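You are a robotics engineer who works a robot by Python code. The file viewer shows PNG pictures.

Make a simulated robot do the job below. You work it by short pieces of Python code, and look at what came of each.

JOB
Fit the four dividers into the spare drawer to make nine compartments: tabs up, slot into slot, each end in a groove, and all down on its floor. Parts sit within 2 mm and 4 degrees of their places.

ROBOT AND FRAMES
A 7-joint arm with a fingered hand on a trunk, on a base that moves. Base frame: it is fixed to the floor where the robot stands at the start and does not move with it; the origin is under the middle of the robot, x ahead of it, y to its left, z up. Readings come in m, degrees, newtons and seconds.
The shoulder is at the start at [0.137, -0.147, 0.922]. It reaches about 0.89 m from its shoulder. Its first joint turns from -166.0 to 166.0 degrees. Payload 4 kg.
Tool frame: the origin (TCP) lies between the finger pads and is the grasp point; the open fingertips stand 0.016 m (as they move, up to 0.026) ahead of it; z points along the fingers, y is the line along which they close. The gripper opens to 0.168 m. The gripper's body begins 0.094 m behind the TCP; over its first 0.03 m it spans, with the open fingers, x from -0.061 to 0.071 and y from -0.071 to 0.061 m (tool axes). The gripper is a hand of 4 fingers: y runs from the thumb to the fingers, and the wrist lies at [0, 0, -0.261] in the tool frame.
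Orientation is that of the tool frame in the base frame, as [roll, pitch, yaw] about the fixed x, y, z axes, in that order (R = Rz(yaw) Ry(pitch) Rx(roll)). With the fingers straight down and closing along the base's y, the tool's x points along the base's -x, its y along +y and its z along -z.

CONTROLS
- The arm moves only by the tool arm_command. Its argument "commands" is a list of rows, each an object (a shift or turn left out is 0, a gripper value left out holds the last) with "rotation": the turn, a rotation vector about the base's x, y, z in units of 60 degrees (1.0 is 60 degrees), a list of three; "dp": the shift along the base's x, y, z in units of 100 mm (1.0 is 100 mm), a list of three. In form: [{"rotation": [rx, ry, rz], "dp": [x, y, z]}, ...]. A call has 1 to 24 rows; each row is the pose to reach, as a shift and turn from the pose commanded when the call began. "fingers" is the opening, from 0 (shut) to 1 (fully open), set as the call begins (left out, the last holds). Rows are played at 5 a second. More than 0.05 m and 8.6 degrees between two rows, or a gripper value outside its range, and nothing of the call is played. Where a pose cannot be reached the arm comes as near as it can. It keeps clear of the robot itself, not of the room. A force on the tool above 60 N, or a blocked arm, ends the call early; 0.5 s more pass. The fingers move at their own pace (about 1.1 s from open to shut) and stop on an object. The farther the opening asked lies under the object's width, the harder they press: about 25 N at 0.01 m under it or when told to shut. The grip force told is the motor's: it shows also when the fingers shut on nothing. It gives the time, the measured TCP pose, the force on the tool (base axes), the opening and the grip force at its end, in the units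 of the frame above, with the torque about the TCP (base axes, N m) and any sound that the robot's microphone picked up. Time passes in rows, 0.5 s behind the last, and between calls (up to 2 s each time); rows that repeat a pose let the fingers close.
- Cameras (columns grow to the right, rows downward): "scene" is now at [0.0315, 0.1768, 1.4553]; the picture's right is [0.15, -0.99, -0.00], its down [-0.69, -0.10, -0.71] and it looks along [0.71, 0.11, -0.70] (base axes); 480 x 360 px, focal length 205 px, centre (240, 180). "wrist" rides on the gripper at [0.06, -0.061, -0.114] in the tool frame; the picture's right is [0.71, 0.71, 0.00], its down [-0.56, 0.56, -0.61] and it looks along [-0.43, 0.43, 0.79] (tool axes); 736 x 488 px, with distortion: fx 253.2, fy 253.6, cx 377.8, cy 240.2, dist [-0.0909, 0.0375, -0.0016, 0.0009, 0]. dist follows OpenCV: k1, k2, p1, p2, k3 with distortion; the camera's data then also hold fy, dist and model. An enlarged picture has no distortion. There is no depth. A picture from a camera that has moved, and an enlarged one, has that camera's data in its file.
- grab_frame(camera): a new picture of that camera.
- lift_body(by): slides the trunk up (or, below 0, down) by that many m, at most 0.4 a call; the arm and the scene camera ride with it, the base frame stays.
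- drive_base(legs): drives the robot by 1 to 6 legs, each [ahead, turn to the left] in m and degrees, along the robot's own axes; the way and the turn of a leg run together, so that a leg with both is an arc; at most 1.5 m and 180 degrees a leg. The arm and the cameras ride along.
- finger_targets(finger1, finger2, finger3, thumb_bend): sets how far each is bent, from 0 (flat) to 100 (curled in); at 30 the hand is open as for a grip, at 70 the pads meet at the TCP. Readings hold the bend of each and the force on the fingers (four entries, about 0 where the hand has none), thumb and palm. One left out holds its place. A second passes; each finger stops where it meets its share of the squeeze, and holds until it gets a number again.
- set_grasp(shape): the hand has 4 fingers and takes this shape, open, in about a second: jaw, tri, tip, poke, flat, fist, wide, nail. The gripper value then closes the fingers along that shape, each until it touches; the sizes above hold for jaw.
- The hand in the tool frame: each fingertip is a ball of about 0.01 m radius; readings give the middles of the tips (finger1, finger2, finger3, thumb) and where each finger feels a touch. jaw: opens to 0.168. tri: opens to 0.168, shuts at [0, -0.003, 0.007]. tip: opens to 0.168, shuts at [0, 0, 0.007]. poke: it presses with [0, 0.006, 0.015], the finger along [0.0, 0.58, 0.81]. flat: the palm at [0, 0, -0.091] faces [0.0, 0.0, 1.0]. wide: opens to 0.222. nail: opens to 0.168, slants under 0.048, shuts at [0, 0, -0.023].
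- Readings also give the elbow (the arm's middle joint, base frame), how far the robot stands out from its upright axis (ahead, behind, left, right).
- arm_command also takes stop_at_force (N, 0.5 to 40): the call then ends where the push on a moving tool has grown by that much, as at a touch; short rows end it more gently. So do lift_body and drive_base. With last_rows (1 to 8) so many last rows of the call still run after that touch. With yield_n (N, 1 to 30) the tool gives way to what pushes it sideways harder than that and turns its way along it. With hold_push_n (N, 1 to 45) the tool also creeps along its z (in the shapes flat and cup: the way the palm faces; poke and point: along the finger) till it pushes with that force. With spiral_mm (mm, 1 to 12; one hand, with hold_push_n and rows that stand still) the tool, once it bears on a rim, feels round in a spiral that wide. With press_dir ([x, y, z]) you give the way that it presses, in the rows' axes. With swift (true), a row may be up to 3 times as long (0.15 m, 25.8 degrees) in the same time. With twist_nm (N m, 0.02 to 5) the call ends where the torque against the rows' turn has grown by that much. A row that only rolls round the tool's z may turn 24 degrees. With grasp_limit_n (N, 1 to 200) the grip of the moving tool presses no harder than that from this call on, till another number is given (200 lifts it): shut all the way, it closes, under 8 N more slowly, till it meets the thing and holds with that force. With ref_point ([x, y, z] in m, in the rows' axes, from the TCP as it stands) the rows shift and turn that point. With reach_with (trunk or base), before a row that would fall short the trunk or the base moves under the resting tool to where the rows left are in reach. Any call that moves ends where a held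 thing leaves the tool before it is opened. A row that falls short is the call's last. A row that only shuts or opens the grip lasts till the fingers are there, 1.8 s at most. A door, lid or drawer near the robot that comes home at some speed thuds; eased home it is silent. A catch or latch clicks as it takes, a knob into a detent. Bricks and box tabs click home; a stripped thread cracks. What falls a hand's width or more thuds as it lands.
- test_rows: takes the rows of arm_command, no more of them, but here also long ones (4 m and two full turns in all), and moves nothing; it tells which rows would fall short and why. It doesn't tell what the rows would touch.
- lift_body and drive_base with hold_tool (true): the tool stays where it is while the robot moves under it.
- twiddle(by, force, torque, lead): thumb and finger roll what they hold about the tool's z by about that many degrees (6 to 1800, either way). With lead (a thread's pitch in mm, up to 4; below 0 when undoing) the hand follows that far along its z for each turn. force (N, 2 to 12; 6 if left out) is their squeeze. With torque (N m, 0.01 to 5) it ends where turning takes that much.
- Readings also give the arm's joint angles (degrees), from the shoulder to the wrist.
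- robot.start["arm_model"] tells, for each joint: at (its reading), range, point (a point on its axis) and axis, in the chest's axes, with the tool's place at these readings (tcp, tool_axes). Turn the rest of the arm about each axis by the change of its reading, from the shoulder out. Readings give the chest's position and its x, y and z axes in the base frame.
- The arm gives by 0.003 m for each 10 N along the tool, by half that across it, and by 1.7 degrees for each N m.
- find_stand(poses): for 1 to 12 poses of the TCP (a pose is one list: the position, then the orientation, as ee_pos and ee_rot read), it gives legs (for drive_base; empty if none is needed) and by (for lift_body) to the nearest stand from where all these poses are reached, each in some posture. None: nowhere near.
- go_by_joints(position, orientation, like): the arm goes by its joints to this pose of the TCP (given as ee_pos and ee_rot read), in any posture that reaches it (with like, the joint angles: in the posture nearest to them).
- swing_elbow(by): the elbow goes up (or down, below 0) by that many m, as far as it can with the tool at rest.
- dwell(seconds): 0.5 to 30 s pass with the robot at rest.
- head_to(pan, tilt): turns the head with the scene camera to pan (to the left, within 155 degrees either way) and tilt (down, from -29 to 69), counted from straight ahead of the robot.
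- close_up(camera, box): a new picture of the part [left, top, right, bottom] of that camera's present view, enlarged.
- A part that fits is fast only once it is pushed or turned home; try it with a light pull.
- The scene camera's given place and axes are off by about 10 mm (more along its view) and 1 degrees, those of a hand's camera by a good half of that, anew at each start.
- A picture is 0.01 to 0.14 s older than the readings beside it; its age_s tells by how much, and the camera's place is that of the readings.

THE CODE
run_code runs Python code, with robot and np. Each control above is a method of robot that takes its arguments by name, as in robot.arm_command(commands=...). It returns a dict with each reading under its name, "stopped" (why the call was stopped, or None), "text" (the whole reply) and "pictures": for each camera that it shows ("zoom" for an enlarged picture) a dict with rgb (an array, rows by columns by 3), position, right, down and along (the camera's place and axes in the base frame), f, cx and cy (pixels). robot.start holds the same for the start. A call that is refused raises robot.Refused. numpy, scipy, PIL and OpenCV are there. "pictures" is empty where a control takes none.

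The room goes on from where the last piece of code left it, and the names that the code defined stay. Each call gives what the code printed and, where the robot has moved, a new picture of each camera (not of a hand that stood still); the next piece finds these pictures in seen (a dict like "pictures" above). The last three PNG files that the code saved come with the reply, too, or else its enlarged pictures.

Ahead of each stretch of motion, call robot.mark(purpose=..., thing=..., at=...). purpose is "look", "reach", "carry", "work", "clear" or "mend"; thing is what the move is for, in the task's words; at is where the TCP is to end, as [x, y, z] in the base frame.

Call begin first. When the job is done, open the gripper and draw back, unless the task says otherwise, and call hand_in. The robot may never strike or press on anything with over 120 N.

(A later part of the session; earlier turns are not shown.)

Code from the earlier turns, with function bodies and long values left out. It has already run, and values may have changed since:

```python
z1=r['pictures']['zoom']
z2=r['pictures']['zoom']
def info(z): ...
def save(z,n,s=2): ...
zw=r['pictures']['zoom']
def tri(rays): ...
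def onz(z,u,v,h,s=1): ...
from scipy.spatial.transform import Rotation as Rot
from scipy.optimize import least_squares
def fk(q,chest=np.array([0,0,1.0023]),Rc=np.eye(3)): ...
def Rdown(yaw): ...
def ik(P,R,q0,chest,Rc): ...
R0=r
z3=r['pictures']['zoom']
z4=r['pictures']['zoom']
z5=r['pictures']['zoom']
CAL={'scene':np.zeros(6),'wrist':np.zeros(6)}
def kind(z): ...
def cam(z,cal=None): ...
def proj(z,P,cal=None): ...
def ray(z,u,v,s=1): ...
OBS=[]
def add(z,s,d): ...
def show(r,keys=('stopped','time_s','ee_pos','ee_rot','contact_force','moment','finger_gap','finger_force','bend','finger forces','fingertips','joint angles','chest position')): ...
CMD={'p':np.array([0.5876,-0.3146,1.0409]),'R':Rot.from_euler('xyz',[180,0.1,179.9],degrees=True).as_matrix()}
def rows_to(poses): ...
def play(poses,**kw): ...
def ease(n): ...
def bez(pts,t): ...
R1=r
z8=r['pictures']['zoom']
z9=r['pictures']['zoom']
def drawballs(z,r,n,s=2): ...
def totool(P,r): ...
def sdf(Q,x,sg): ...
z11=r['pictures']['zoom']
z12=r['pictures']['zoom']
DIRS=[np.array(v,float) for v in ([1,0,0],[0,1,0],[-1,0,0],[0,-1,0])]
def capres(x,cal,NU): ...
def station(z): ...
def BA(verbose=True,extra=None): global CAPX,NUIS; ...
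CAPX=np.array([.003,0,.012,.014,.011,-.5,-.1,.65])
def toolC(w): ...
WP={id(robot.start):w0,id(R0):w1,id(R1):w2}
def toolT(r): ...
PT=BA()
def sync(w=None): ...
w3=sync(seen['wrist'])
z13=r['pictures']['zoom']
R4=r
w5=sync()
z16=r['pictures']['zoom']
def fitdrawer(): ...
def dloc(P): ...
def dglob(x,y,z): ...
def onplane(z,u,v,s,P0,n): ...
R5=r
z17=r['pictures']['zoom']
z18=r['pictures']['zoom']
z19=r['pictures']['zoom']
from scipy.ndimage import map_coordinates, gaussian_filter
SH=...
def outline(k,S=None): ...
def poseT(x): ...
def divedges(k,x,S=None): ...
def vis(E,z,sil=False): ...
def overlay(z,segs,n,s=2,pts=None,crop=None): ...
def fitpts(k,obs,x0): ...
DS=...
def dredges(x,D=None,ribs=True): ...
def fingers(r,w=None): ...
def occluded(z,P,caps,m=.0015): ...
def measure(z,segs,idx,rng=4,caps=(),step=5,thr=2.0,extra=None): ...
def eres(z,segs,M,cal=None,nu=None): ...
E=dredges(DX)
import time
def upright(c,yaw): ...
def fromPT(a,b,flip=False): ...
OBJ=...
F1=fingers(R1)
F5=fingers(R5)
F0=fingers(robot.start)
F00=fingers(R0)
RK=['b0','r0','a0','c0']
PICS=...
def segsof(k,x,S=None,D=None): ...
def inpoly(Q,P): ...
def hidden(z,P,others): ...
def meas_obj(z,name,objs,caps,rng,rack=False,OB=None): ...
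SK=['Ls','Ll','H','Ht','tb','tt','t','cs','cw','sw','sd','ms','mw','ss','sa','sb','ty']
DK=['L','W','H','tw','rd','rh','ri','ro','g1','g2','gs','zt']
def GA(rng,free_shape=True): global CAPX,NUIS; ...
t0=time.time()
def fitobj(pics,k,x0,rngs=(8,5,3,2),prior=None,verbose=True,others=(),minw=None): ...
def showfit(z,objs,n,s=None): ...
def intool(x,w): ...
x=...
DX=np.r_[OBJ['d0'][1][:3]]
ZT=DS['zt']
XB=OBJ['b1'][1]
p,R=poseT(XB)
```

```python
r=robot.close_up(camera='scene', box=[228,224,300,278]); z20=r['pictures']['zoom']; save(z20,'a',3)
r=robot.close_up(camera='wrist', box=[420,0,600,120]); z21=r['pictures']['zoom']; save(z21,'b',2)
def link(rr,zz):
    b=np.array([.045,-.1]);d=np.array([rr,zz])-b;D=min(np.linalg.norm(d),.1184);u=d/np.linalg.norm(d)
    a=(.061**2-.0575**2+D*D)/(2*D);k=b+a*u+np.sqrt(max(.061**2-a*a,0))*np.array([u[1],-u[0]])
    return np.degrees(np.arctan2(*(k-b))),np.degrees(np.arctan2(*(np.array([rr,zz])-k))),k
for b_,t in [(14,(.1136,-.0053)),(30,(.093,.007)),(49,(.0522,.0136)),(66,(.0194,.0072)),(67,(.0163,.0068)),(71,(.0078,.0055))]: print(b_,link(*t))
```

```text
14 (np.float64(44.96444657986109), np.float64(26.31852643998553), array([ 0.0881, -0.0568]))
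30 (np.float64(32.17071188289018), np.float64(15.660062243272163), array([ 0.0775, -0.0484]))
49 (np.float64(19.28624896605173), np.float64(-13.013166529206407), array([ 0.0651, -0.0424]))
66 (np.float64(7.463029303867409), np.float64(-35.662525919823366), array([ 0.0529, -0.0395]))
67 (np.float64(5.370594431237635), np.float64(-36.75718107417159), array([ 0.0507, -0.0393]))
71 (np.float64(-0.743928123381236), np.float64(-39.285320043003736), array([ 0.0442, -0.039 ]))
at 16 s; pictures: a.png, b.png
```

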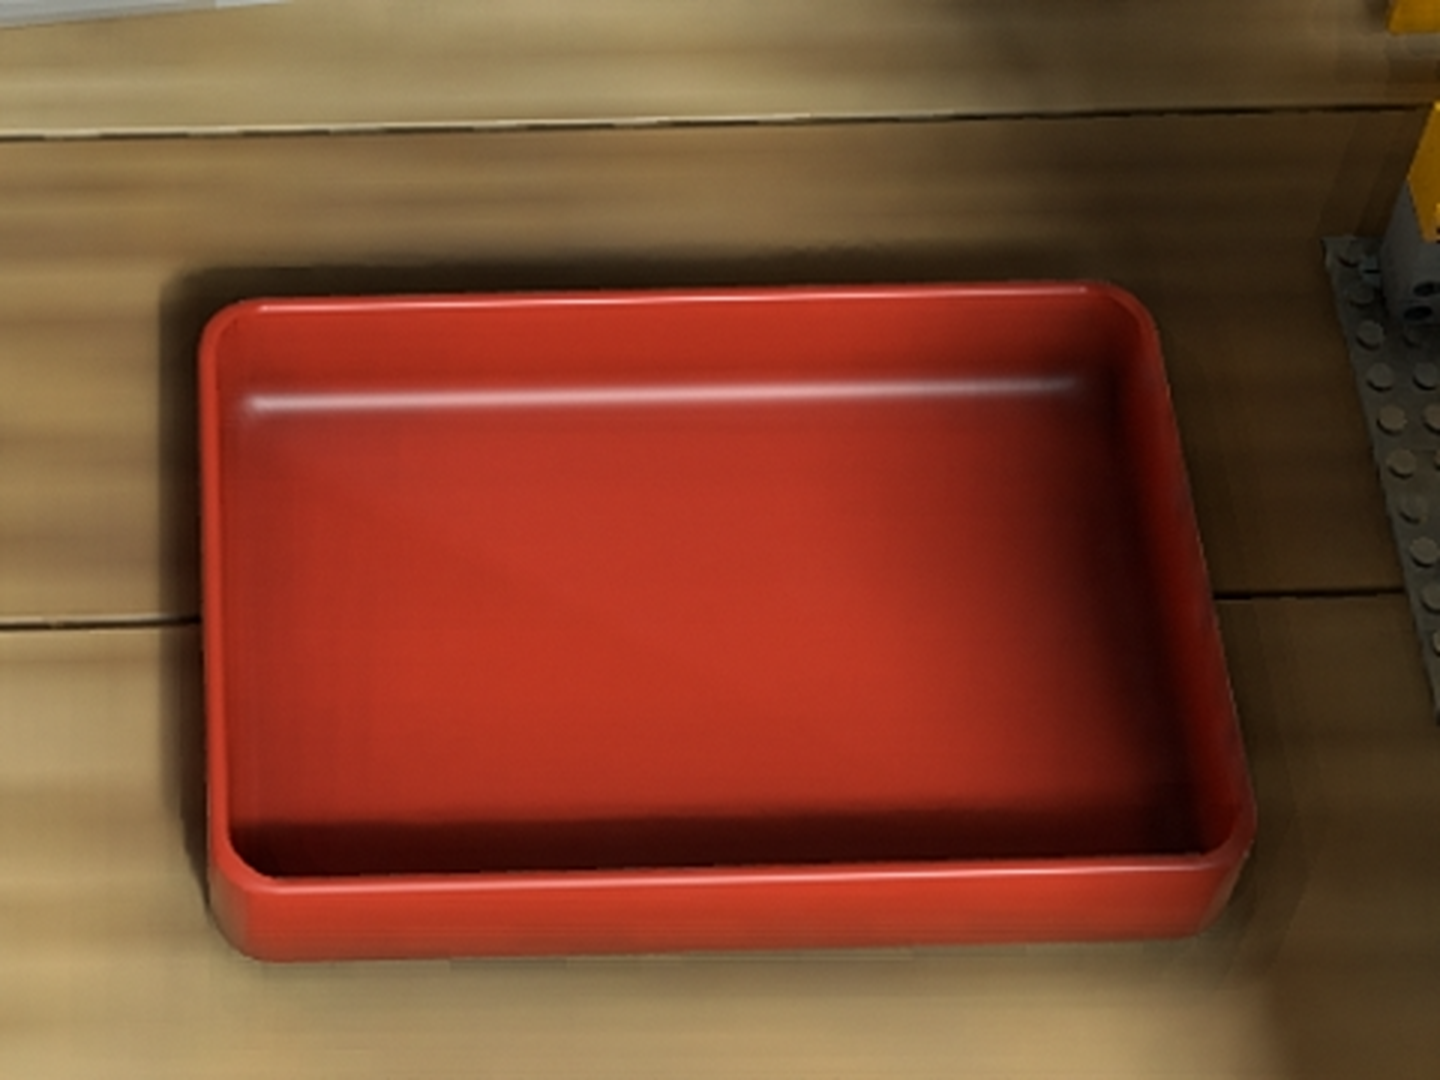

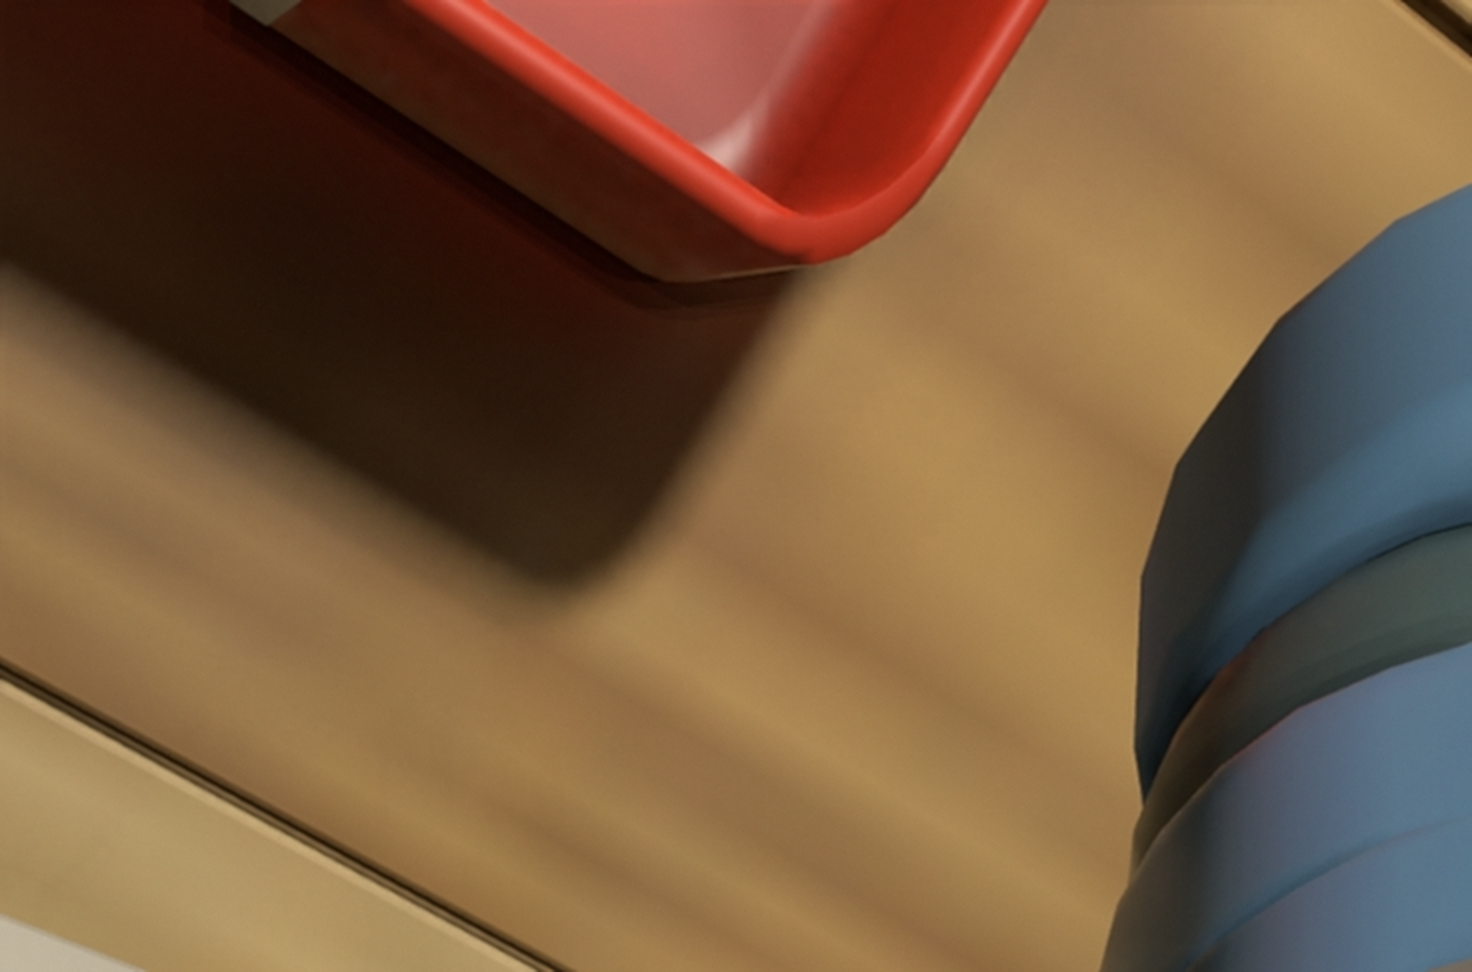

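```python
for h in (.022,.026,.030):
    print(h,'rimF',dloc(onz(z20,700,878,ZT+h,3)),'botF',dloc(onz(z20,700,952,ZT+.002,3)),'rimB',dloc(onz(z20,260,302,ZT+h,3)),dloc(onz(z20,1090,286,ZT+h,3)),'L',dloc(onz(z20,208,350,ZT+h,3)),'wrist rim',dloc(onz(z21,600,110,ZT+h,2)),dloc(onz(z21,1000,45,ZT+h,2)))
BT=np.array([0,14,30,49,66,67.3,68.8,71.2]);
def tipof(b):
    a1=np.radians(np.interp(b,[0,14,30,49,66,71.2],[55.5,45,32.2,19.3,7.4,-.6]));a2=np.radians(np.interp(b,[0,14,30,49,66,71.2],[35.5,26.3,15.7,-13,-35.7,-39.2]))
    return np.array([.045+.061*np.sin(a1)+.0575*np.sin(a2),-.1+.061*np.cos(a1)+.0575*np.cos(a2)])
def tipsof(bs): return [(e*tipof(b)[0]+[0,0,tipof(b)[1]]).tolist() for e,b in zip(DIRS,bs)]
print([tipof(b) for b in (0,4,8,14,20,25,30,43,49,60)])
def handballs(p,R,bs):
    out=[]
    for i,(e,b) in enumerate(zip(DIRS,bs)):
        t=tipof(b);_,_,k=link(*t);ax=(t-k)/np.linalg.norm(t-k);c=t+.0032*np.array([ax[1],-ax[0]])-.002*ax
        T=lambda q:p+R@(e*q[0]+[0,0,q[1]])
        out+=[(i,T(c-ax*d),.0125 if i<3 else .0135) for d in (0,.005,.01)]+[(i,T(c+(k-c)*f),.0115) for f in (.35,.5,.65,.8)]+[(i,T(k),.014)]+[(i,T(k+(np.array([.045,-.1])-k)*f),.014) for f in (.25,.5,.75,1)]
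    out+=[(4,p+R@[0,0,-.125],.06),(4,p+R@[.066,-.066,-.118],.016),(4,p+R@[0,0,-.19],.05),(4,p+R@[0,0,-.26],.06)]
    return out
def boxd(q,lo,hi): return np.linalg.norm(np.maximum(np.maximum(np.array(lo)-q,q-np.array(hi)),0))
def clear(p,R,bs,show=3):
    w,l,H=DS['W']/2,DS['L']/2,DS['H'];res={}
    for i,c,rad in handballs(p,R,bs):
        q=dloc(c);ty=-.131+.085*(q[1]-.02)
        D={'back':boxd(q,[w-.003,-l,0],[w,l,H]),'front':boxd(q,[-w,-l,0],[-w+.003,l,H]),'right':boxd(q,[-w,-l,0],[w,-l+.003,H]),'left':boxd(q,[-w,l-.003,0],[w,l,H]),'floor':q[2]-.003,
           'wall':.117+.0875*q[1]-q[0],'tray':min(boxd(q,[ty-.003,-.13,0],[ty+.002,.032,.028]),boxd(q,[-.24,.028,0],[ty,.042,.028]))}
        for g in (DS['g1'],DS['g2']):
            D['ribs%d'%(g>0)]=min(boxd(q,[s*(w-.005)-.002,g-.0035,0],[s*(w-.005)+.002,g+.0035,.034]) for s in (1,-1))
        for k,v in D.items(): res[(i,k)]=min(res.get((i,k),9),v-rad)
    return [(k,round(v*1000)) for k,v in sorted(res.items(),key=lambda kv:kv[1])[:show]]
p,R=poseT(XB);up=-R[:,1];press=p+R@[.033,0,.015]+up*.0012
print('press',press,dloc(press))
for b3 in (14,20):
    print(b3,clear(press+up*.009+[0,0,.0055],Rdown(208.5),[4,71.2,b3,71.2],5))
```

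```text
0.022 rimF [-0.2358 -0.0357  0.022 ] botF [-0.239  -0.0368  0.002 ] rimB [-0.1318  0.0198  0.022 ] [-0.1441 -0.1211  0.022 ] L [-0.1397  0.0295  0.022 ] wrist rim [-0.1386  0.004   0.022 ] [-0.1519  0.0314  0.022 ]
0.026 rimF [-0.2374 -0.0351  0.026 ] botF [-0.239  -0.0368  0.002 ] rimB [-0.134   0.0201  0.026 ] [-0.1463 -0.1199  0.026 ] L [-0.1419  0.0297  0.026 ] wrist rim [-0.1378  0.0028  0.026 ] [-0.1508  0.0297  0.026 ]
0.03 rimF [-0.239  -0.0344  0.03  ] botF [-0.239  -0.0368  0.002 ] rimB [-0.1363  0.0204  0.03  ] [-0.1485 -0.1187  0.03  ] L [-0.1441  0.03    0.03  ] wrist rim [-0.137   0.0017  0.03  ] [-0.1498  0.028   0.03  ]
[array([ 0.1287, -0.0186]), array([ 0.1246, -0.0146]), array([ 0.1203, -0.0107]), array([ 0.1136, -0.0053]), array([ 0.1062, -0.0002]), array([0.0998, 0.0036]), array([0.0931, 0.007 ]), array([0.0653, 0.0134]), array([0.0522, 0.0136]), array([0.0305, 0.0107])]
press [0.7065 0.1849 0.8406] [-0.0377 -0.0624  0.0397]
14 [((3, 'right'), 1), ((1, 'front'), 6), ((3, 'front'), 10), ((2, 'back'), 15), ((1, 'ribs0'), 22)]
20 [((3, 'right'), 1), ((1, 'front'), 6), ((2, 'back'), 6), ((3, 'front'), 10), ((2, 'ribs0'), 21)]
at 16 s; pictures: none, as the robot has not moved
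```

```python
def Rd(): return Rot.from_euler('z',DX[2]).as_matrix()
def restpose(psi,over,yb):
    # plate lying on the front rim and the floor; psi: in-plane heading, over: overlap of the bottom edge past the rim, yb: where the bottom edge crosses the rim
    psi=np.radians(psi);sr=SH['Ls']/2-over
    def mk(g):
        dn=np.array([np.cos(g),0,-np.sin(g)]);ey=np.array([0,1.,0]);up=np.cross(dn,ey)
        u=-(dn*np.cos(psi)+ey*np.sin(psi));v=np.cross(u,-up)
        p=np.array([-DS['W']/2+.003,yb,DS['H']])-u*sr+up*.0012;R=np.c_[u,-up,v]
        return p,R,min((p+R@[s,.0012,w])[2] for s,w in outline('b'))-.003
    from scipy.optimize import brentq
    p,R,_=mk(brentq(lambda g:mk(g)[2],.1,.9))
    return np.r_[dglob(*p),Rot.from_matrix(Rd()@R).as_rotvec()]
def handR(y):
    y=y/np.linalg.norm(y);z=np.array([0,0,-1.]);z=z-y*(z@y);z/=np.linalg.norm(z);return np.c_[np.cross(y,z),y,z]
def presspose(x,gap=0,s=.033,w=.012):
    p,R=poseT(x);Rh=handR(-R[:,2]);c=p+R@[s,-.0012-.0088-gap,w];return c-Rh@[0,-.0006,.0055],Rh
x=restpose(12,.003,-.051);print(x[:3],XB[:3],Rot.from_rotvec(x[3:]).as_euler('xyz',degrees=True))
def flipped(x,th):
    p,R=poseT(x);B=p+R@[0,.0012,0];Q=Rot.from_rotvec(R[:,0]*np.radians(th)).as_matrix()
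    return np.r_[B+Q@(p-B),Rot.from_matrix(Q@R).as_rotvec()]
def platedist(x,C):
    p,R=poseT(x);L=(np.atleast_2d(C)-p)@R;P=outline('b');a,b=P,np.roll(P,-1,0);Q=L[:,[0,2]]
    t=np.clip(((Q[:,None]-a)*(b-a)).sum(2)/((b-a)**2).sum(1),0,1);d=np.linalg.norm(Q[:,None]-(a+t[...,None]*(b-a)),axis=2).min(1);d[inpoly(Q,P)]=0
    return np.hypot(d,np.maximum(np.abs(L[:,1])-.0012,0))
TT=np.array([0,-.0082,.0055]);AX=np.array([0,np.sin(.685),np.cos(.685)]);NO=np.array([0,np.cos(.685),-np.sin(.685)])
def thumbgap(x,p,R): return platedist(x,[p+R@(TT-.0032*NO-AX*d) for d in np.linspace(0,.04,41)]).min()-.0108
def flippath(x,ths,s0=.002):
    from scipy.optimize import brentq
    Rh=handR(-poseT(flipped(x,75))[1][:,1]);out=[]
    for th in ths:
        xf=flipped(x,th);p,R=poseT(xf);wc=np.interp(th,[0,40,75],[.0425,.036,.031])
        g=lambda n:p+R@[s0,n,wc]-Rh@TT
        n=brentq(lambda n:thumbgap(xf,g(n),Rh),.003,.04);out.append((g(n),Rh,xf,n))
    return out
xr=restpose(2,.012,.027);print(dloc(xr[:3]),Rot.from_rotvec(xr[3:]).as_euler('xyz',degrees=True))
for th,(p,R,xf,n) in zip((0,15,30,45,60,75),flippath(xr,(0,15,30,45,60,75))):
    bs=[2,43,14 if th<50 else 26,71.2]
    print(th,dloc(p+R@TT),round(n,4),clear(p,R,bs,4),'f2',round(min(platedist(xf,c)[0]-rad for i,c,rad in handballs(p,R,bs) if i==1),4))
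print(Rot.from_matrix(R).as_euler('xyz',degrees=True))
p0=flippath(xr,[0])[0][0]
print('start',clear(p0+Rd()@[0,-.012,.001],R,[2,43,14,71.2],4))
for x_ in (XB,restpose(7,.008,-.012),xr): print(clear(*presspose(x_),[2,71.2,14,71.2],4))
print(robot.test_rows(commands=rows_to([presspose(XB),presspose(xr)]+[q[:2] for q in flippath(xr,(0,40,75))]))['text'])
```

```text
[0.7295 0.2143 0.8272] [0.726  0.2126 0.8277] [ -94.7734  -21.3801 -151.4027]
[-0.0157  0.0285  0.0273] [ -90.9191  -24.6724 -162.1033]
0 [-0.02   -0.0141  0.0193] 0.0091 [((3, 'floor'), 1), ((2, 'wall'), 7), ((0, 'tray'), 9), ((1, 'left'), 16)] f2 0.0209
15 [-0.0157 -0.0124  0.0286] 0.0095 [((2, 'wall'), 3), ((3, 'floor'), 11), ((1, 'left'), 14), ((0, 'tray'), 16)] f2 0.0246
30 [-0.0119 -0.0081  0.0374] 0.0091 [((2, 'wall'), 0), ((1, 'left'), 11), ((3, 'floor'), 20), ((0, 'tray'), 24)] f2 0.0326
45 [-0.0089 -0.002   0.0443] 0.0089 [((2, 'wall'), -3), ((1, 'left'), 9), ((3, 'floor'), 26), ((3, 'ribs0'), 30)] f2 0.0417
60 [-0.0069  0.005   0.0492] 0.0091 [((1, 'left'), 8), ((2, 'wall'), 11), ((2, 'back'), 25), ((3, 'floor'), 31)] f2 0.0499
75 [-0.0059  0.0124  0.0521] 0.0095 [((1, 'left'), 9), ((2, 'wall'), 10), ((2, 'back'), 27), ((3, 'floor'), 34)] f2 0.0536
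[ 165.5674    0.     -168.8929]
start [((3, 'floor'), 2), ((2, 'wall'), 6), ((3, 'right'), 7), ((0, 'tray'), 9)]
[((3, 'right'), 3), ((1, 'front'), 6), ((3, 'front'), 9), ((2, 'back'), 15)]
[((1, 'front'), 5), ((3, 'front'), 6), ((1, 'ribs0'), 7), ((3, 'ribs0'), 11)]
[((3, 'front'), 2), ((1, 'front'), 2), ((1, 'ribs1'), 9), ((3, 'ribs0'), 12)]
every row is in reach
fingertips at the last pose, as now bent (base frame): [[0.604, 0.248, 0.867], [0.714, 0.279, 0.859], [0.806, 0.291, 0.856], [0.717, 0.265, 0.854]]
at 16 s; pictures: scene, wrist
```

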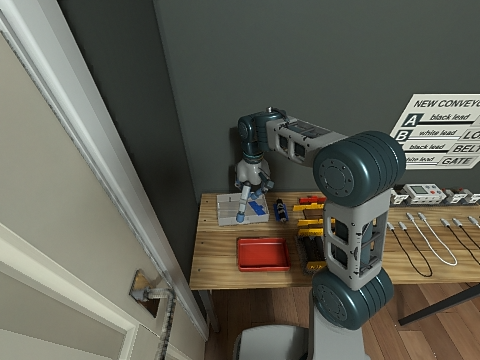

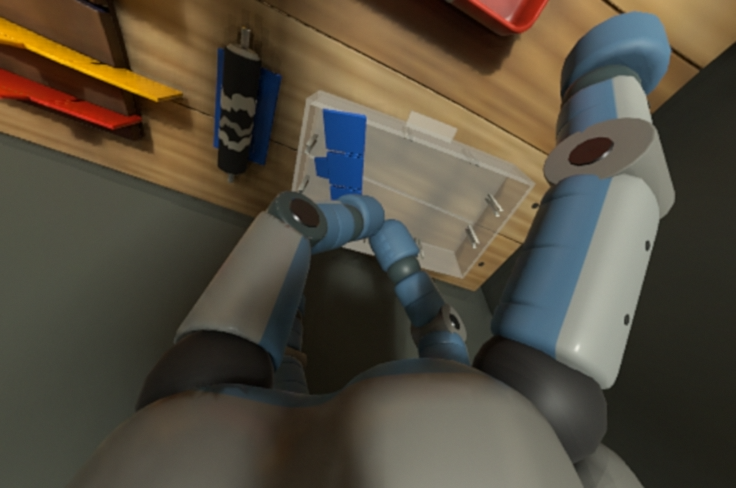

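```python
PS=.031
pp,Rp=presspose(XB,gap=.003,s=PS)
robot.mark(purpose='mend', thing='fallen blue divider', at=pp.tolist())
r=robot.finger_targets(finger1=2,finger3=14); show(r,('bend','fingertips','finger forces'))
def slerp(R0_,R1_,t): return Rot.from_rotvec(Rot.from_matrix(R1_@R0_.T).as_rotvec()*t).as_matrix()@R0_
A,RA=CMD['p'].copy(),CMD['R'].copy()
poses=[(bez([A,pp+[0,0,.05],pp+[0,0,.02],pp],t),slerp(RA,Rp,min(1,t*1.15))) for t in ease(9)]
poses.append(poses[-1])
for p_,R_ in poses[::2]: print(clear(p_,R_,[2,71.2,14,71.2],2))
r=play(poses); show(r); R6=r; w7=sync(); WP[id(R6)]=w7; print('want',pp,Rot.from_matrix(Rp).as_euler('xyz',degrees=True))
r=robot.close_up(camera='wrist', box=[280,110,480,300]); z22=r['pictures']['zoom']; showfit(z22,[('b',XB),OBJ['d0']],'a')
r=robot.close_up(camera='scene', box=[212,184,276,232]); z23=r['pictures']['zoom']; showfit(z23,[('b',XB)],'b')
```

```text
bend [4.0, 71.0, 15.0, 71.0]
fingertips [[0.125, 0.0002, -0.0139], [0.0003, 0.007, 0.0055], [-0.1125, 0.0007, -0.0052], [-0.0002, -0.0082, 0.0054]]
finger forces [0.0, 0.0, 0.0, 0.1, 0.0, 0.1]
EXTRA ['mean force: [-0.1, 0.36, 0.19]']
[((2, 'wall'), 10), ((3, 'front'), 55)]
[((2, 'wall'), 12), ((3, 'front'), 44)]
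[((2, 'wall'), 14), ((3, 'right'), 27)]
[((3, 'right'), 12), ((1, 'front'), 15)]
[((3, 'right'), 4), ((1, 'front'), 9)]
stopped None
time_s 18.8
ee_pos [0.7107, 0.1895, 0.8584]
ee_rot [175.0, 0.3, -153.5]
contact_force [0.8, -0.5, 0.2]
moment [0.02, 0.02, 0.01]
finger_gap 0.1121
finger_force 0.0
bend [4.0, 71.0, 14.0, 71.0]
finger forces [0.0, 0.0, 0.0, 0.0, 0.0, 0.1]
fingertips [[0.125, 0.0002, -0.0139], [0.0003, 0.007, 0.0055], [-0.114, -0.0001, -0.0048], [-0.0002, -0.0082, 0.0054]]
joint angles [15.9, -49.2, 16.9, 105.9, -8.9, 55.9, -75.8]
chest position [0.1973, -0.0005, 1.0016]
EXTRA ["joints allow a turn about the tool's z of: [260.0, -100.0]"]
tool [0.7107 0.1894 0.8583] [ 174.93    0.43 -153.51]
want [0.7113 0.1898 0.8564] [ 175.0634    0.     -153.5482]
at 19 s; pictures: scene, wrist, a.png, b.png
```

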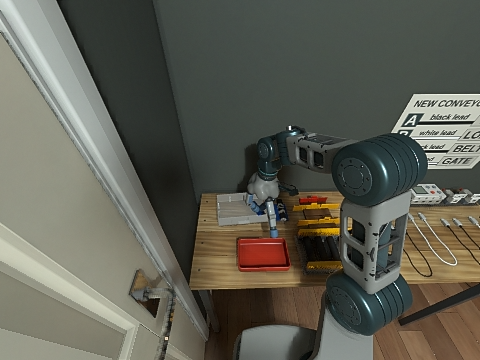

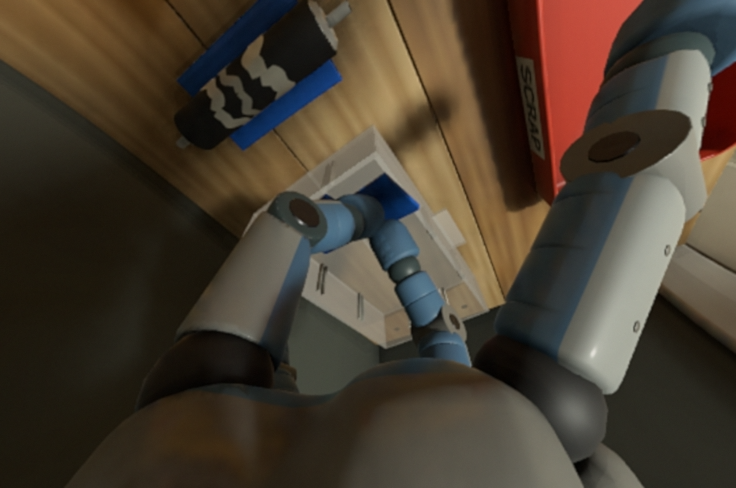

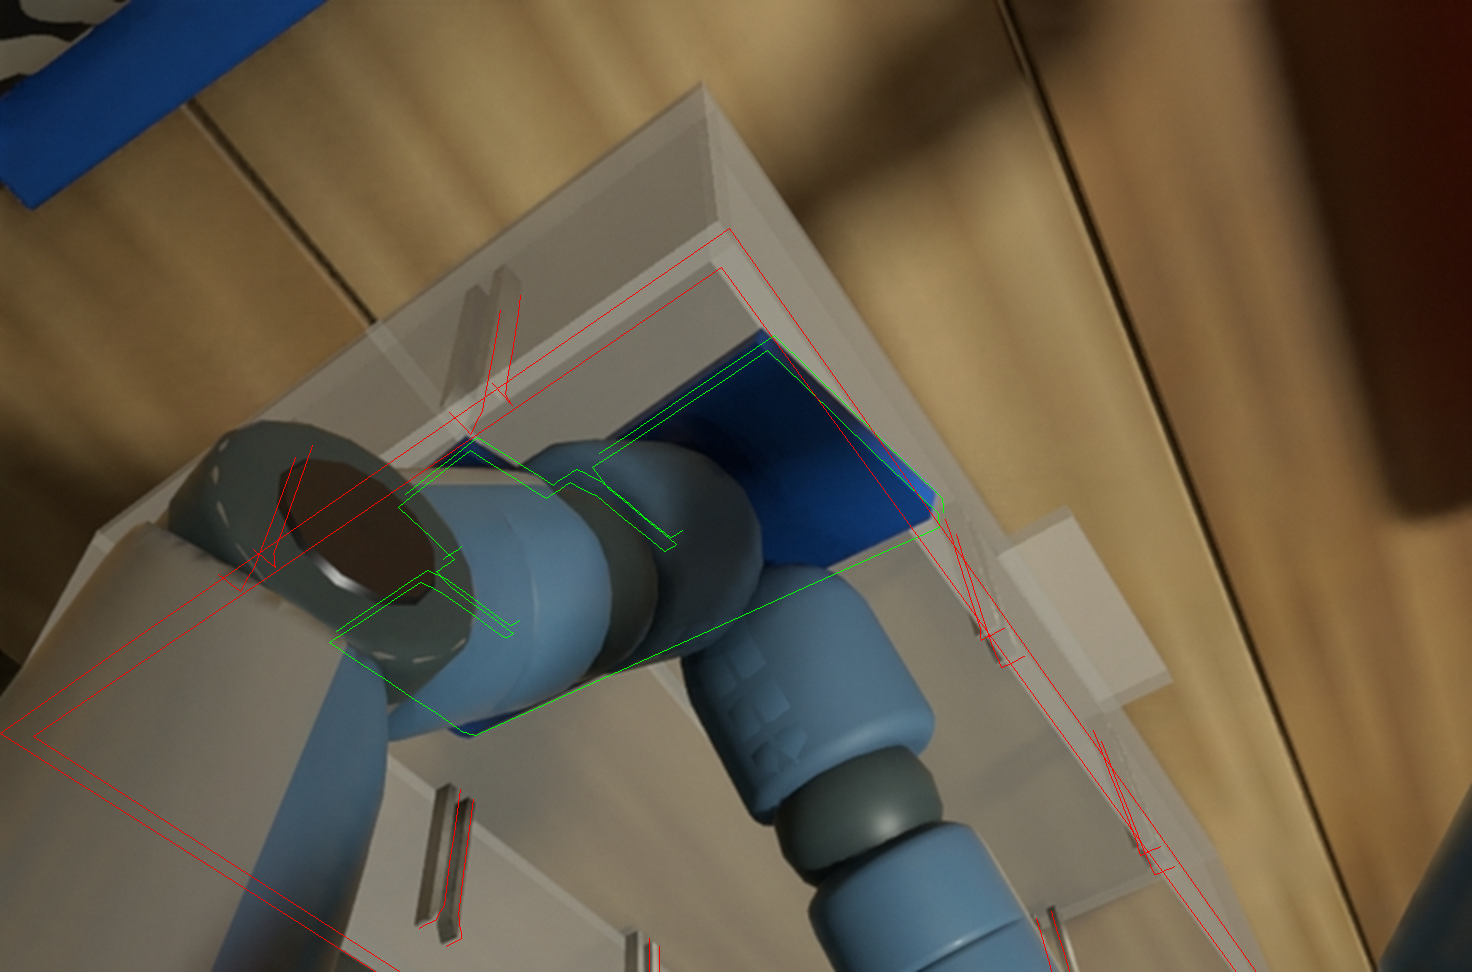

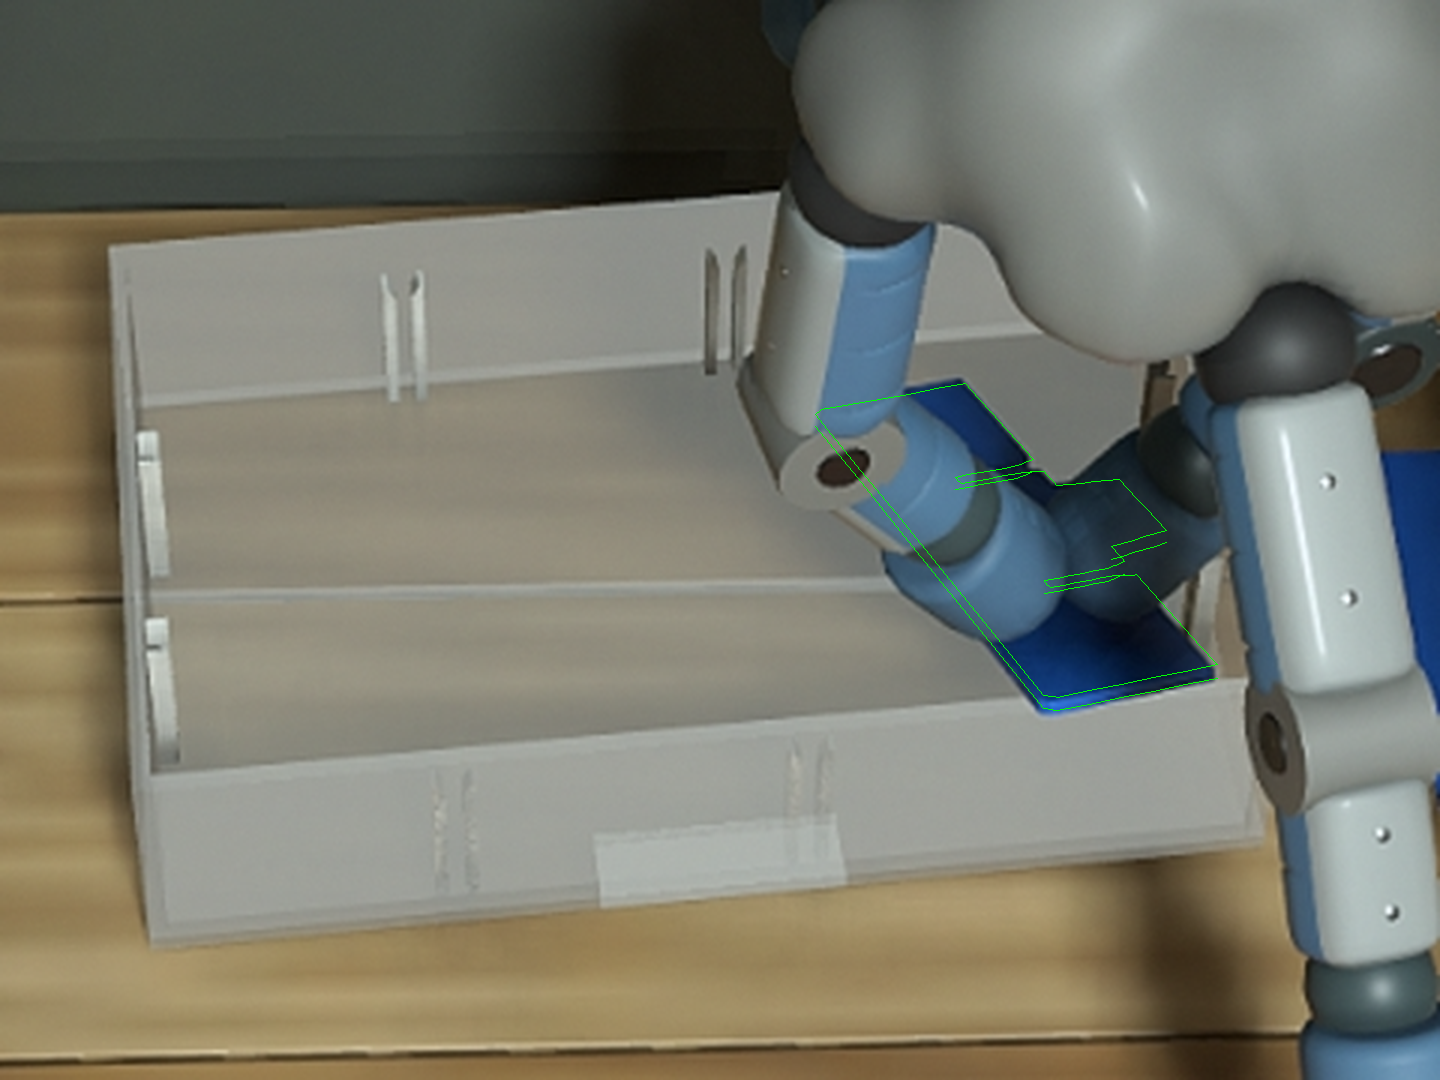

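```python
xa=restpose(12.3,.006,-.0505);print(xa[:3],XB[:3])
pa,Ra=presspose(xa,s=PS)
A,RA=CMD['p'].copy(),CMD['R'].copy()
poses=[(A,RA)]*5
for t in ease(11):
    pb,Rb=presspose(restpose(12.3+(7-12.3)*t,.006+.005*min(1,t*2.5),-.0505+.04*t),s=PS)
    poses.append((A+pb-pa,Rb@Ra.T@RA))
print(np.array([p for p,_ in poses[4:]]))
robot.mark(purpose='mend', thing='fallen blue divider', at=(poses[-1][0]-[0,0,.005]).tolist())
r=play(poses,hold_push_n=2); show(r); print(r.get('touch')); R7=r; w8=sync(); WP[id(R7)]=w8
r=robot.close_up(camera='wrist', box=[250,100,500,320]); z24=r['pictures']['zoom']; save(z24,'a')
r=robot.close_up(camera='scene', box=[212,184,276,232]); z25=r['pictures']['zoom']; showfit(z25,[('b',restpose(7,.011,-.0105)),OBJ['d0']],'b')
```

```text
[0.7266 0.2136 0.8279] [0.726  0.2126 0.8277]
[[0.7107 0.1894 0.8583]
 [0.7095 0.1912 0.8585]
 [0.7078 0.1936 0.8588]
 [0.7059 0.1965 0.8592]
 [0.7036 0.1999 0.8596]
 [0.7017 0.2036 0.8599]
 [0.7004 0.2079 0.8599]
 [0.6992 0.212  0.86  ]
 [0.698  0.2159 0.86  ]
 [0.6969 0.2193 0.86  ]
 [0.6961 0.2222 0.86  ]
 [0.6954 0.2244 0.86  ]]
stopped None
time_s 22.5
ee_pos [0.6967, 0.2252, 0.8563]
ee_rot [176.8, 0.1, -158.2]
contact_force [0.1, -0.5, 0.7]
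moment [-0.02, 0.0, -0.02]
finger_gap 0.112
finger_force 0.0
bend [4.0, 72.0, 14.0, 70.0]
finger forces [0.0, 0.1, 0.0, 0.0, 0.0, 0.0]
fingertips [[0.125, 0.0002, -0.0139], [0.0004, 0.0066, 0.0048], [-0.114, -0.0001, -0.0048], [-0.0004, -0.0092, 0.0063]]
joint angles [10.9, -50.6, 17.1, 106.1, -5.4, 55.7, -67.5]
chest position [0.1974, -0.0005, 1.0016]
EXTRA ["joints allow a turn about the tool's z of: [250.0, -110.0]"]
None
tool [0.694  0.2237 0.8552] [ 176.78   -0.02 -158.4 ]
at 23 s; pictures: scene, wrist, a.png, b.png
```

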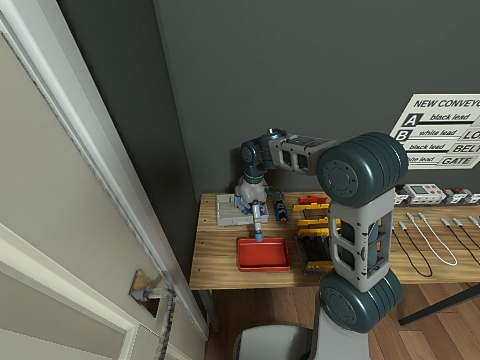

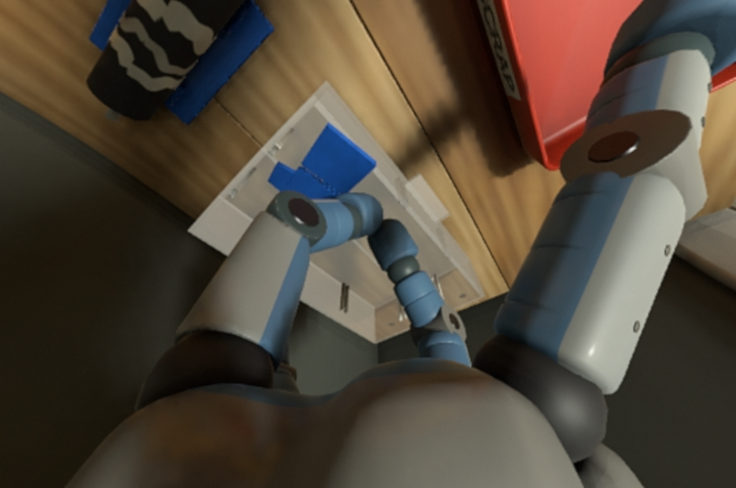

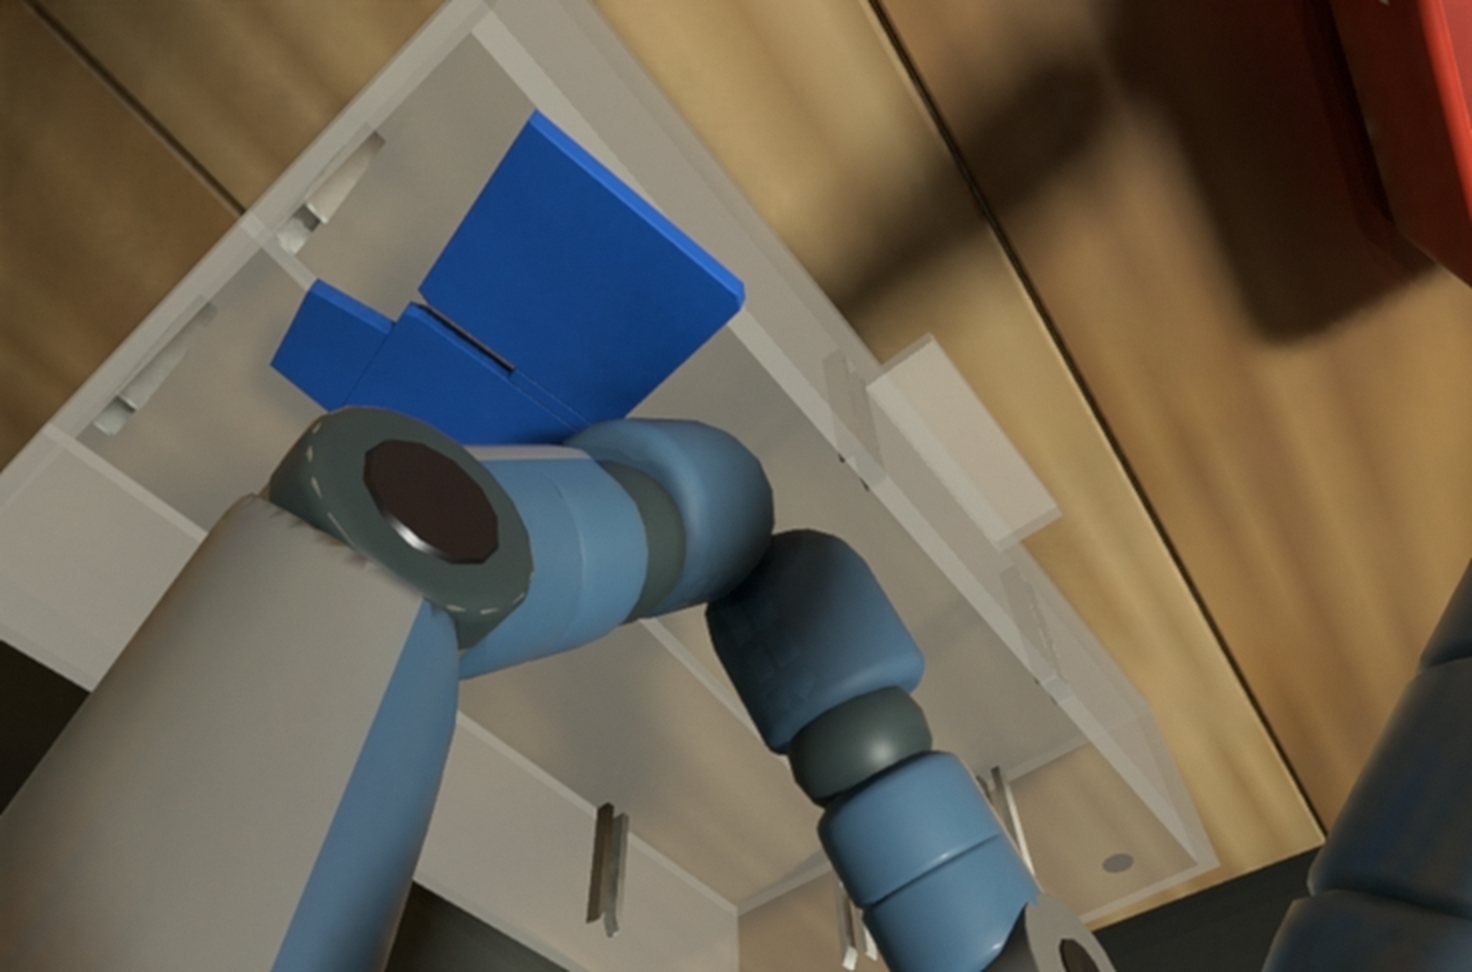

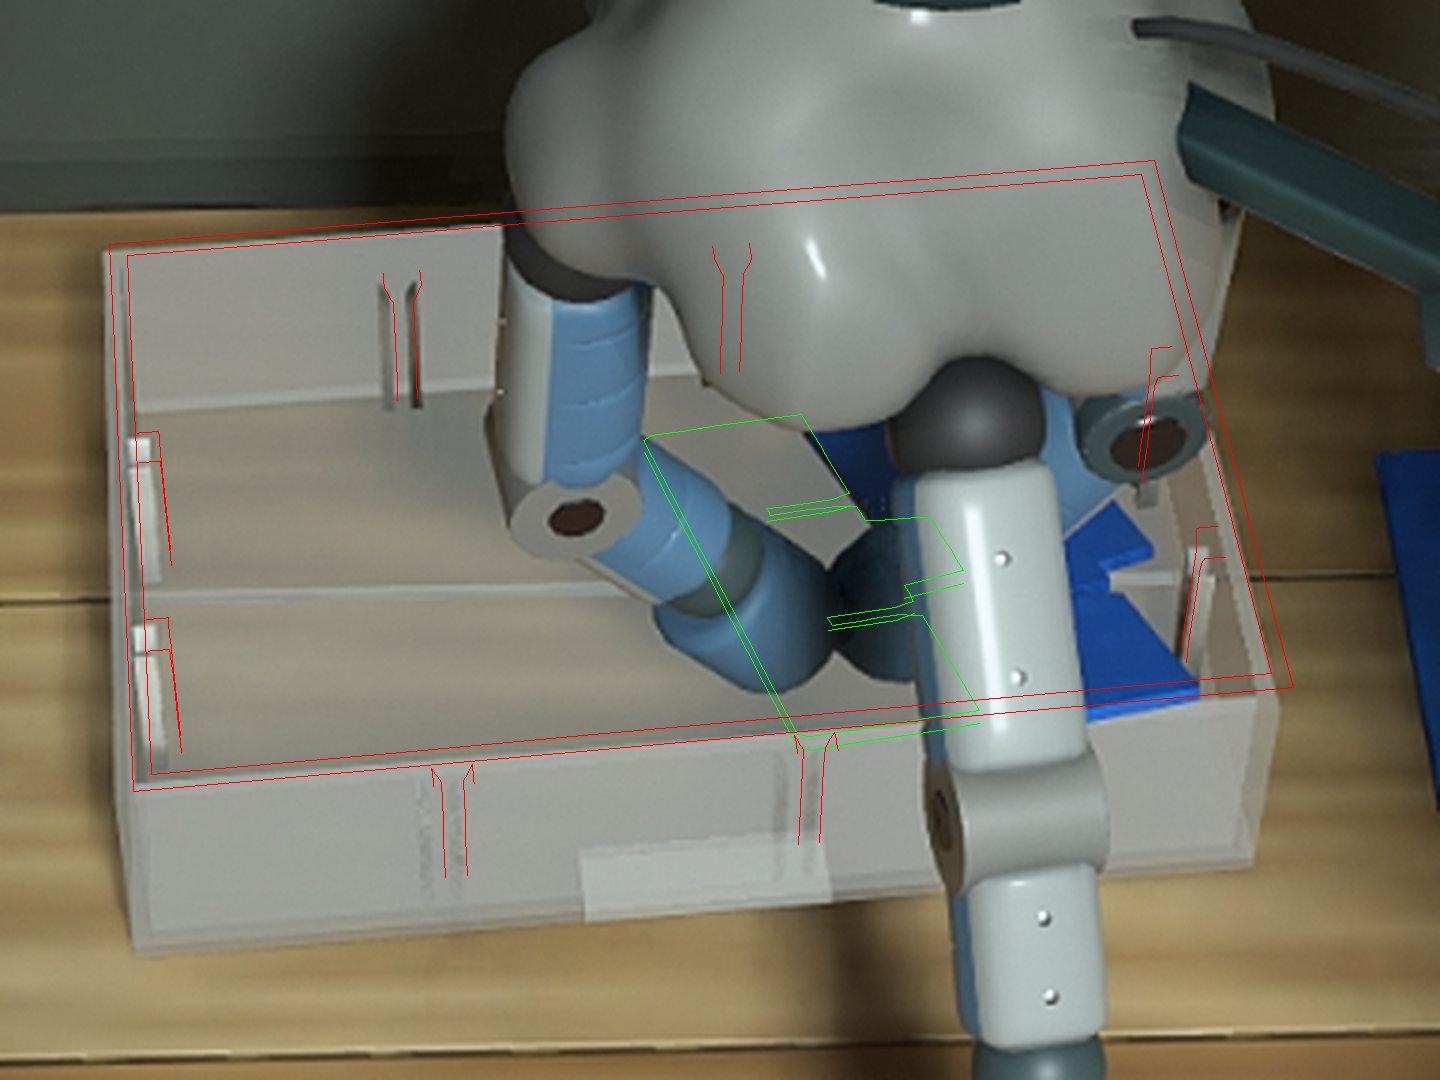

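```python
print(R7['text'])
F7=fingers(R7)
def drawer_pts(z,s,pts,x0):
    def f(y):
        E=dredges(np.r_[y,0,0,0]);return np.concatenate([proj(z,E[i][j])[0]*s-uv for (i,j),uv in pts])
    s_=least_squares(f,x0[:3],x_scale=[.001,.001,.01]);print(np.round(s_.fun,1));return np.r_[s_.x,0,0,0]
xd=drawer_pts(z25,3,[((0,0),(103,251)),((8,0),(0,0))][:1]+[((10,1),(134,955)),((10,0),(1254,864)),((2,0),(1279,708))],OBJ['d0'][1])
xd=fitobj([(z25,F7)],'d',xd,rngs=(3,2),others=[('b',XB)]);print(xd,np.degrees(xd[2]))
xdw=fitobj([(z24,F7)],'d',xd,rngs=(8,5,3,2),others=[('b',XB)]);print(xdw,np.degrees(xdw[2]))
h=-.0012
ob=[(z24,2,(.0546,h,.0296),(529,125)),(z24,2,(.0546,h,.0017),(737,299)),(z24,2,(.01,h,.0405),(313,290)),(z24,2,(-.01,h,.0405),(272,364)),(z24,2,(.0228,h,.0296),(421,290)),(z25,3,(.0546,h,.0296),(1199,687)),(z25,3,(-.01,h,.0405),(1113,501))]
xb=fitpts('b',ob,XB);xb=fitobj([(z24,F7)],'b',xb,rngs=(3,2))
DX=xdw[:3].copy();p,R=poseT(xb)
for s_,w_ in outline('b')[[0,1,2,3,4,12,13,-1]]: print(round(s_,4),round(w_,4),dloc(p+R@[s_,0,w_]))
print('tips',[dloc(toolC(w8)[0]+toolC(w8)[1]@t) for t in R7['fingertips']]);print(clear(*toolC(w8),[4,72,14,70],5))
showfit(z24,[('b',xb),('d',xdw)],'a');showfit(z25,[('b',xb),('d',xd)],'b')
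```

```text
time_s: 22.5
ee_pos: [0.6967, 0.2252, 0.8563]
ee_rot: [176.8, 0.1, -158.2]
contact_force: [0.1, -0.5, 0.7]
moment: [-0.02, 0.0, -0.02]
finger_gap: 0.112
finger_force: 0.0
shape: fingers
bend: [4.0, 72.0, 14.0, 70.0]
finger forces: [0.0, 0.1, 0.0, 0.0, 0.0, 0.0]
fingertips: [[0.125, 0.0002, -0.0139], [0.0004, 0.0066, 0.0048], [-0.114, -0.0001, -0.0048], [-0.0004, -0.0092, 0.0063]]
joint angles: [10.9, -50.6, 17.1, 106.1, -5.4, 55.7, -67.5]
elbow: [0.5051, 0.0392, 1.2448]
joints allow a turn about the tool's z of: [250.0, -110.0]
trunk travel left (down, up): [-0.486, 0.104]
robot x, y, heading: [0.1985, 0.0021, 0.1]
stands out: [0.62, 0.255, 0.282, 0.267]
chest position: [0.1974, -0.0005, 1.0016]
chest axes: [[1.0, 0.0, -0.0001], [0.0, 1.0, -0.0001], [0.0001, 0.0001, 1.0]]
head pan, tilt: [8.6, 44.5]
[-0.5 -1.2  0.4  0.7 -1.1  0.8  1.1 -0.6]
fit d [(115, 0.11)] sd [0.0001 0.0001 0.0018 0.001  0.001  0.001 ]
[0.7227 0.2564 0.259  0.     0.     0.    ] 14.840843571094586
fit d [(365, 0.43)] sd [0.     0.     0.0005 0.001  0.001  0.001 ]
[0.7224 0.2541 0.2592 0.     0.     0.    ] 14.853508840010965
pts [ 2.   6.  -3.  -1.4  0.5  1.2  1.9  0.2  0.3  1.7  8.2  5.3  3.7  0.1]
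fit b [(94, 0.15)] sd [0.0003 0.0002 0.0005 0.0077 0.0088 0.0088]
-0.0546 0.0017 [ 0.0382 -0.0309  0.0062]
-0.0532 0.0 [ 0.0366 -0.0295  0.0069]
0.0532 0.0 [-0.059  -0.0518  0.0481]
0.0546 0.0017 [-0.0599 -0.0538  0.0485]
0.0546 0.0296 [-0.0545 -0.081   0.0462]
0.01 0.0405 [-0.0123 -0.0823  0.028 ]
-0.01 0.0405 [ 0.0056 -0.0782  0.0203]
-0.0546 0.0296 [ 0.0435 -0.0581  0.0039]
tips [array([-0.1592, -0.0373,  0.0682]), array([-0.0364, -0.0153,  0.0498]), array([ 0.0781, -0.0091,  0.059 ]), array([-0.0337, -0.0308,  0.0475])]
[((1, 'front'), 6), ((3, 'front'), 8), ((1, 'ribs0'), 8), ((3, 'ribs0'), 13), ((2, 'back'), 16)]
at 23 s; pictures: a.png, b.png
```

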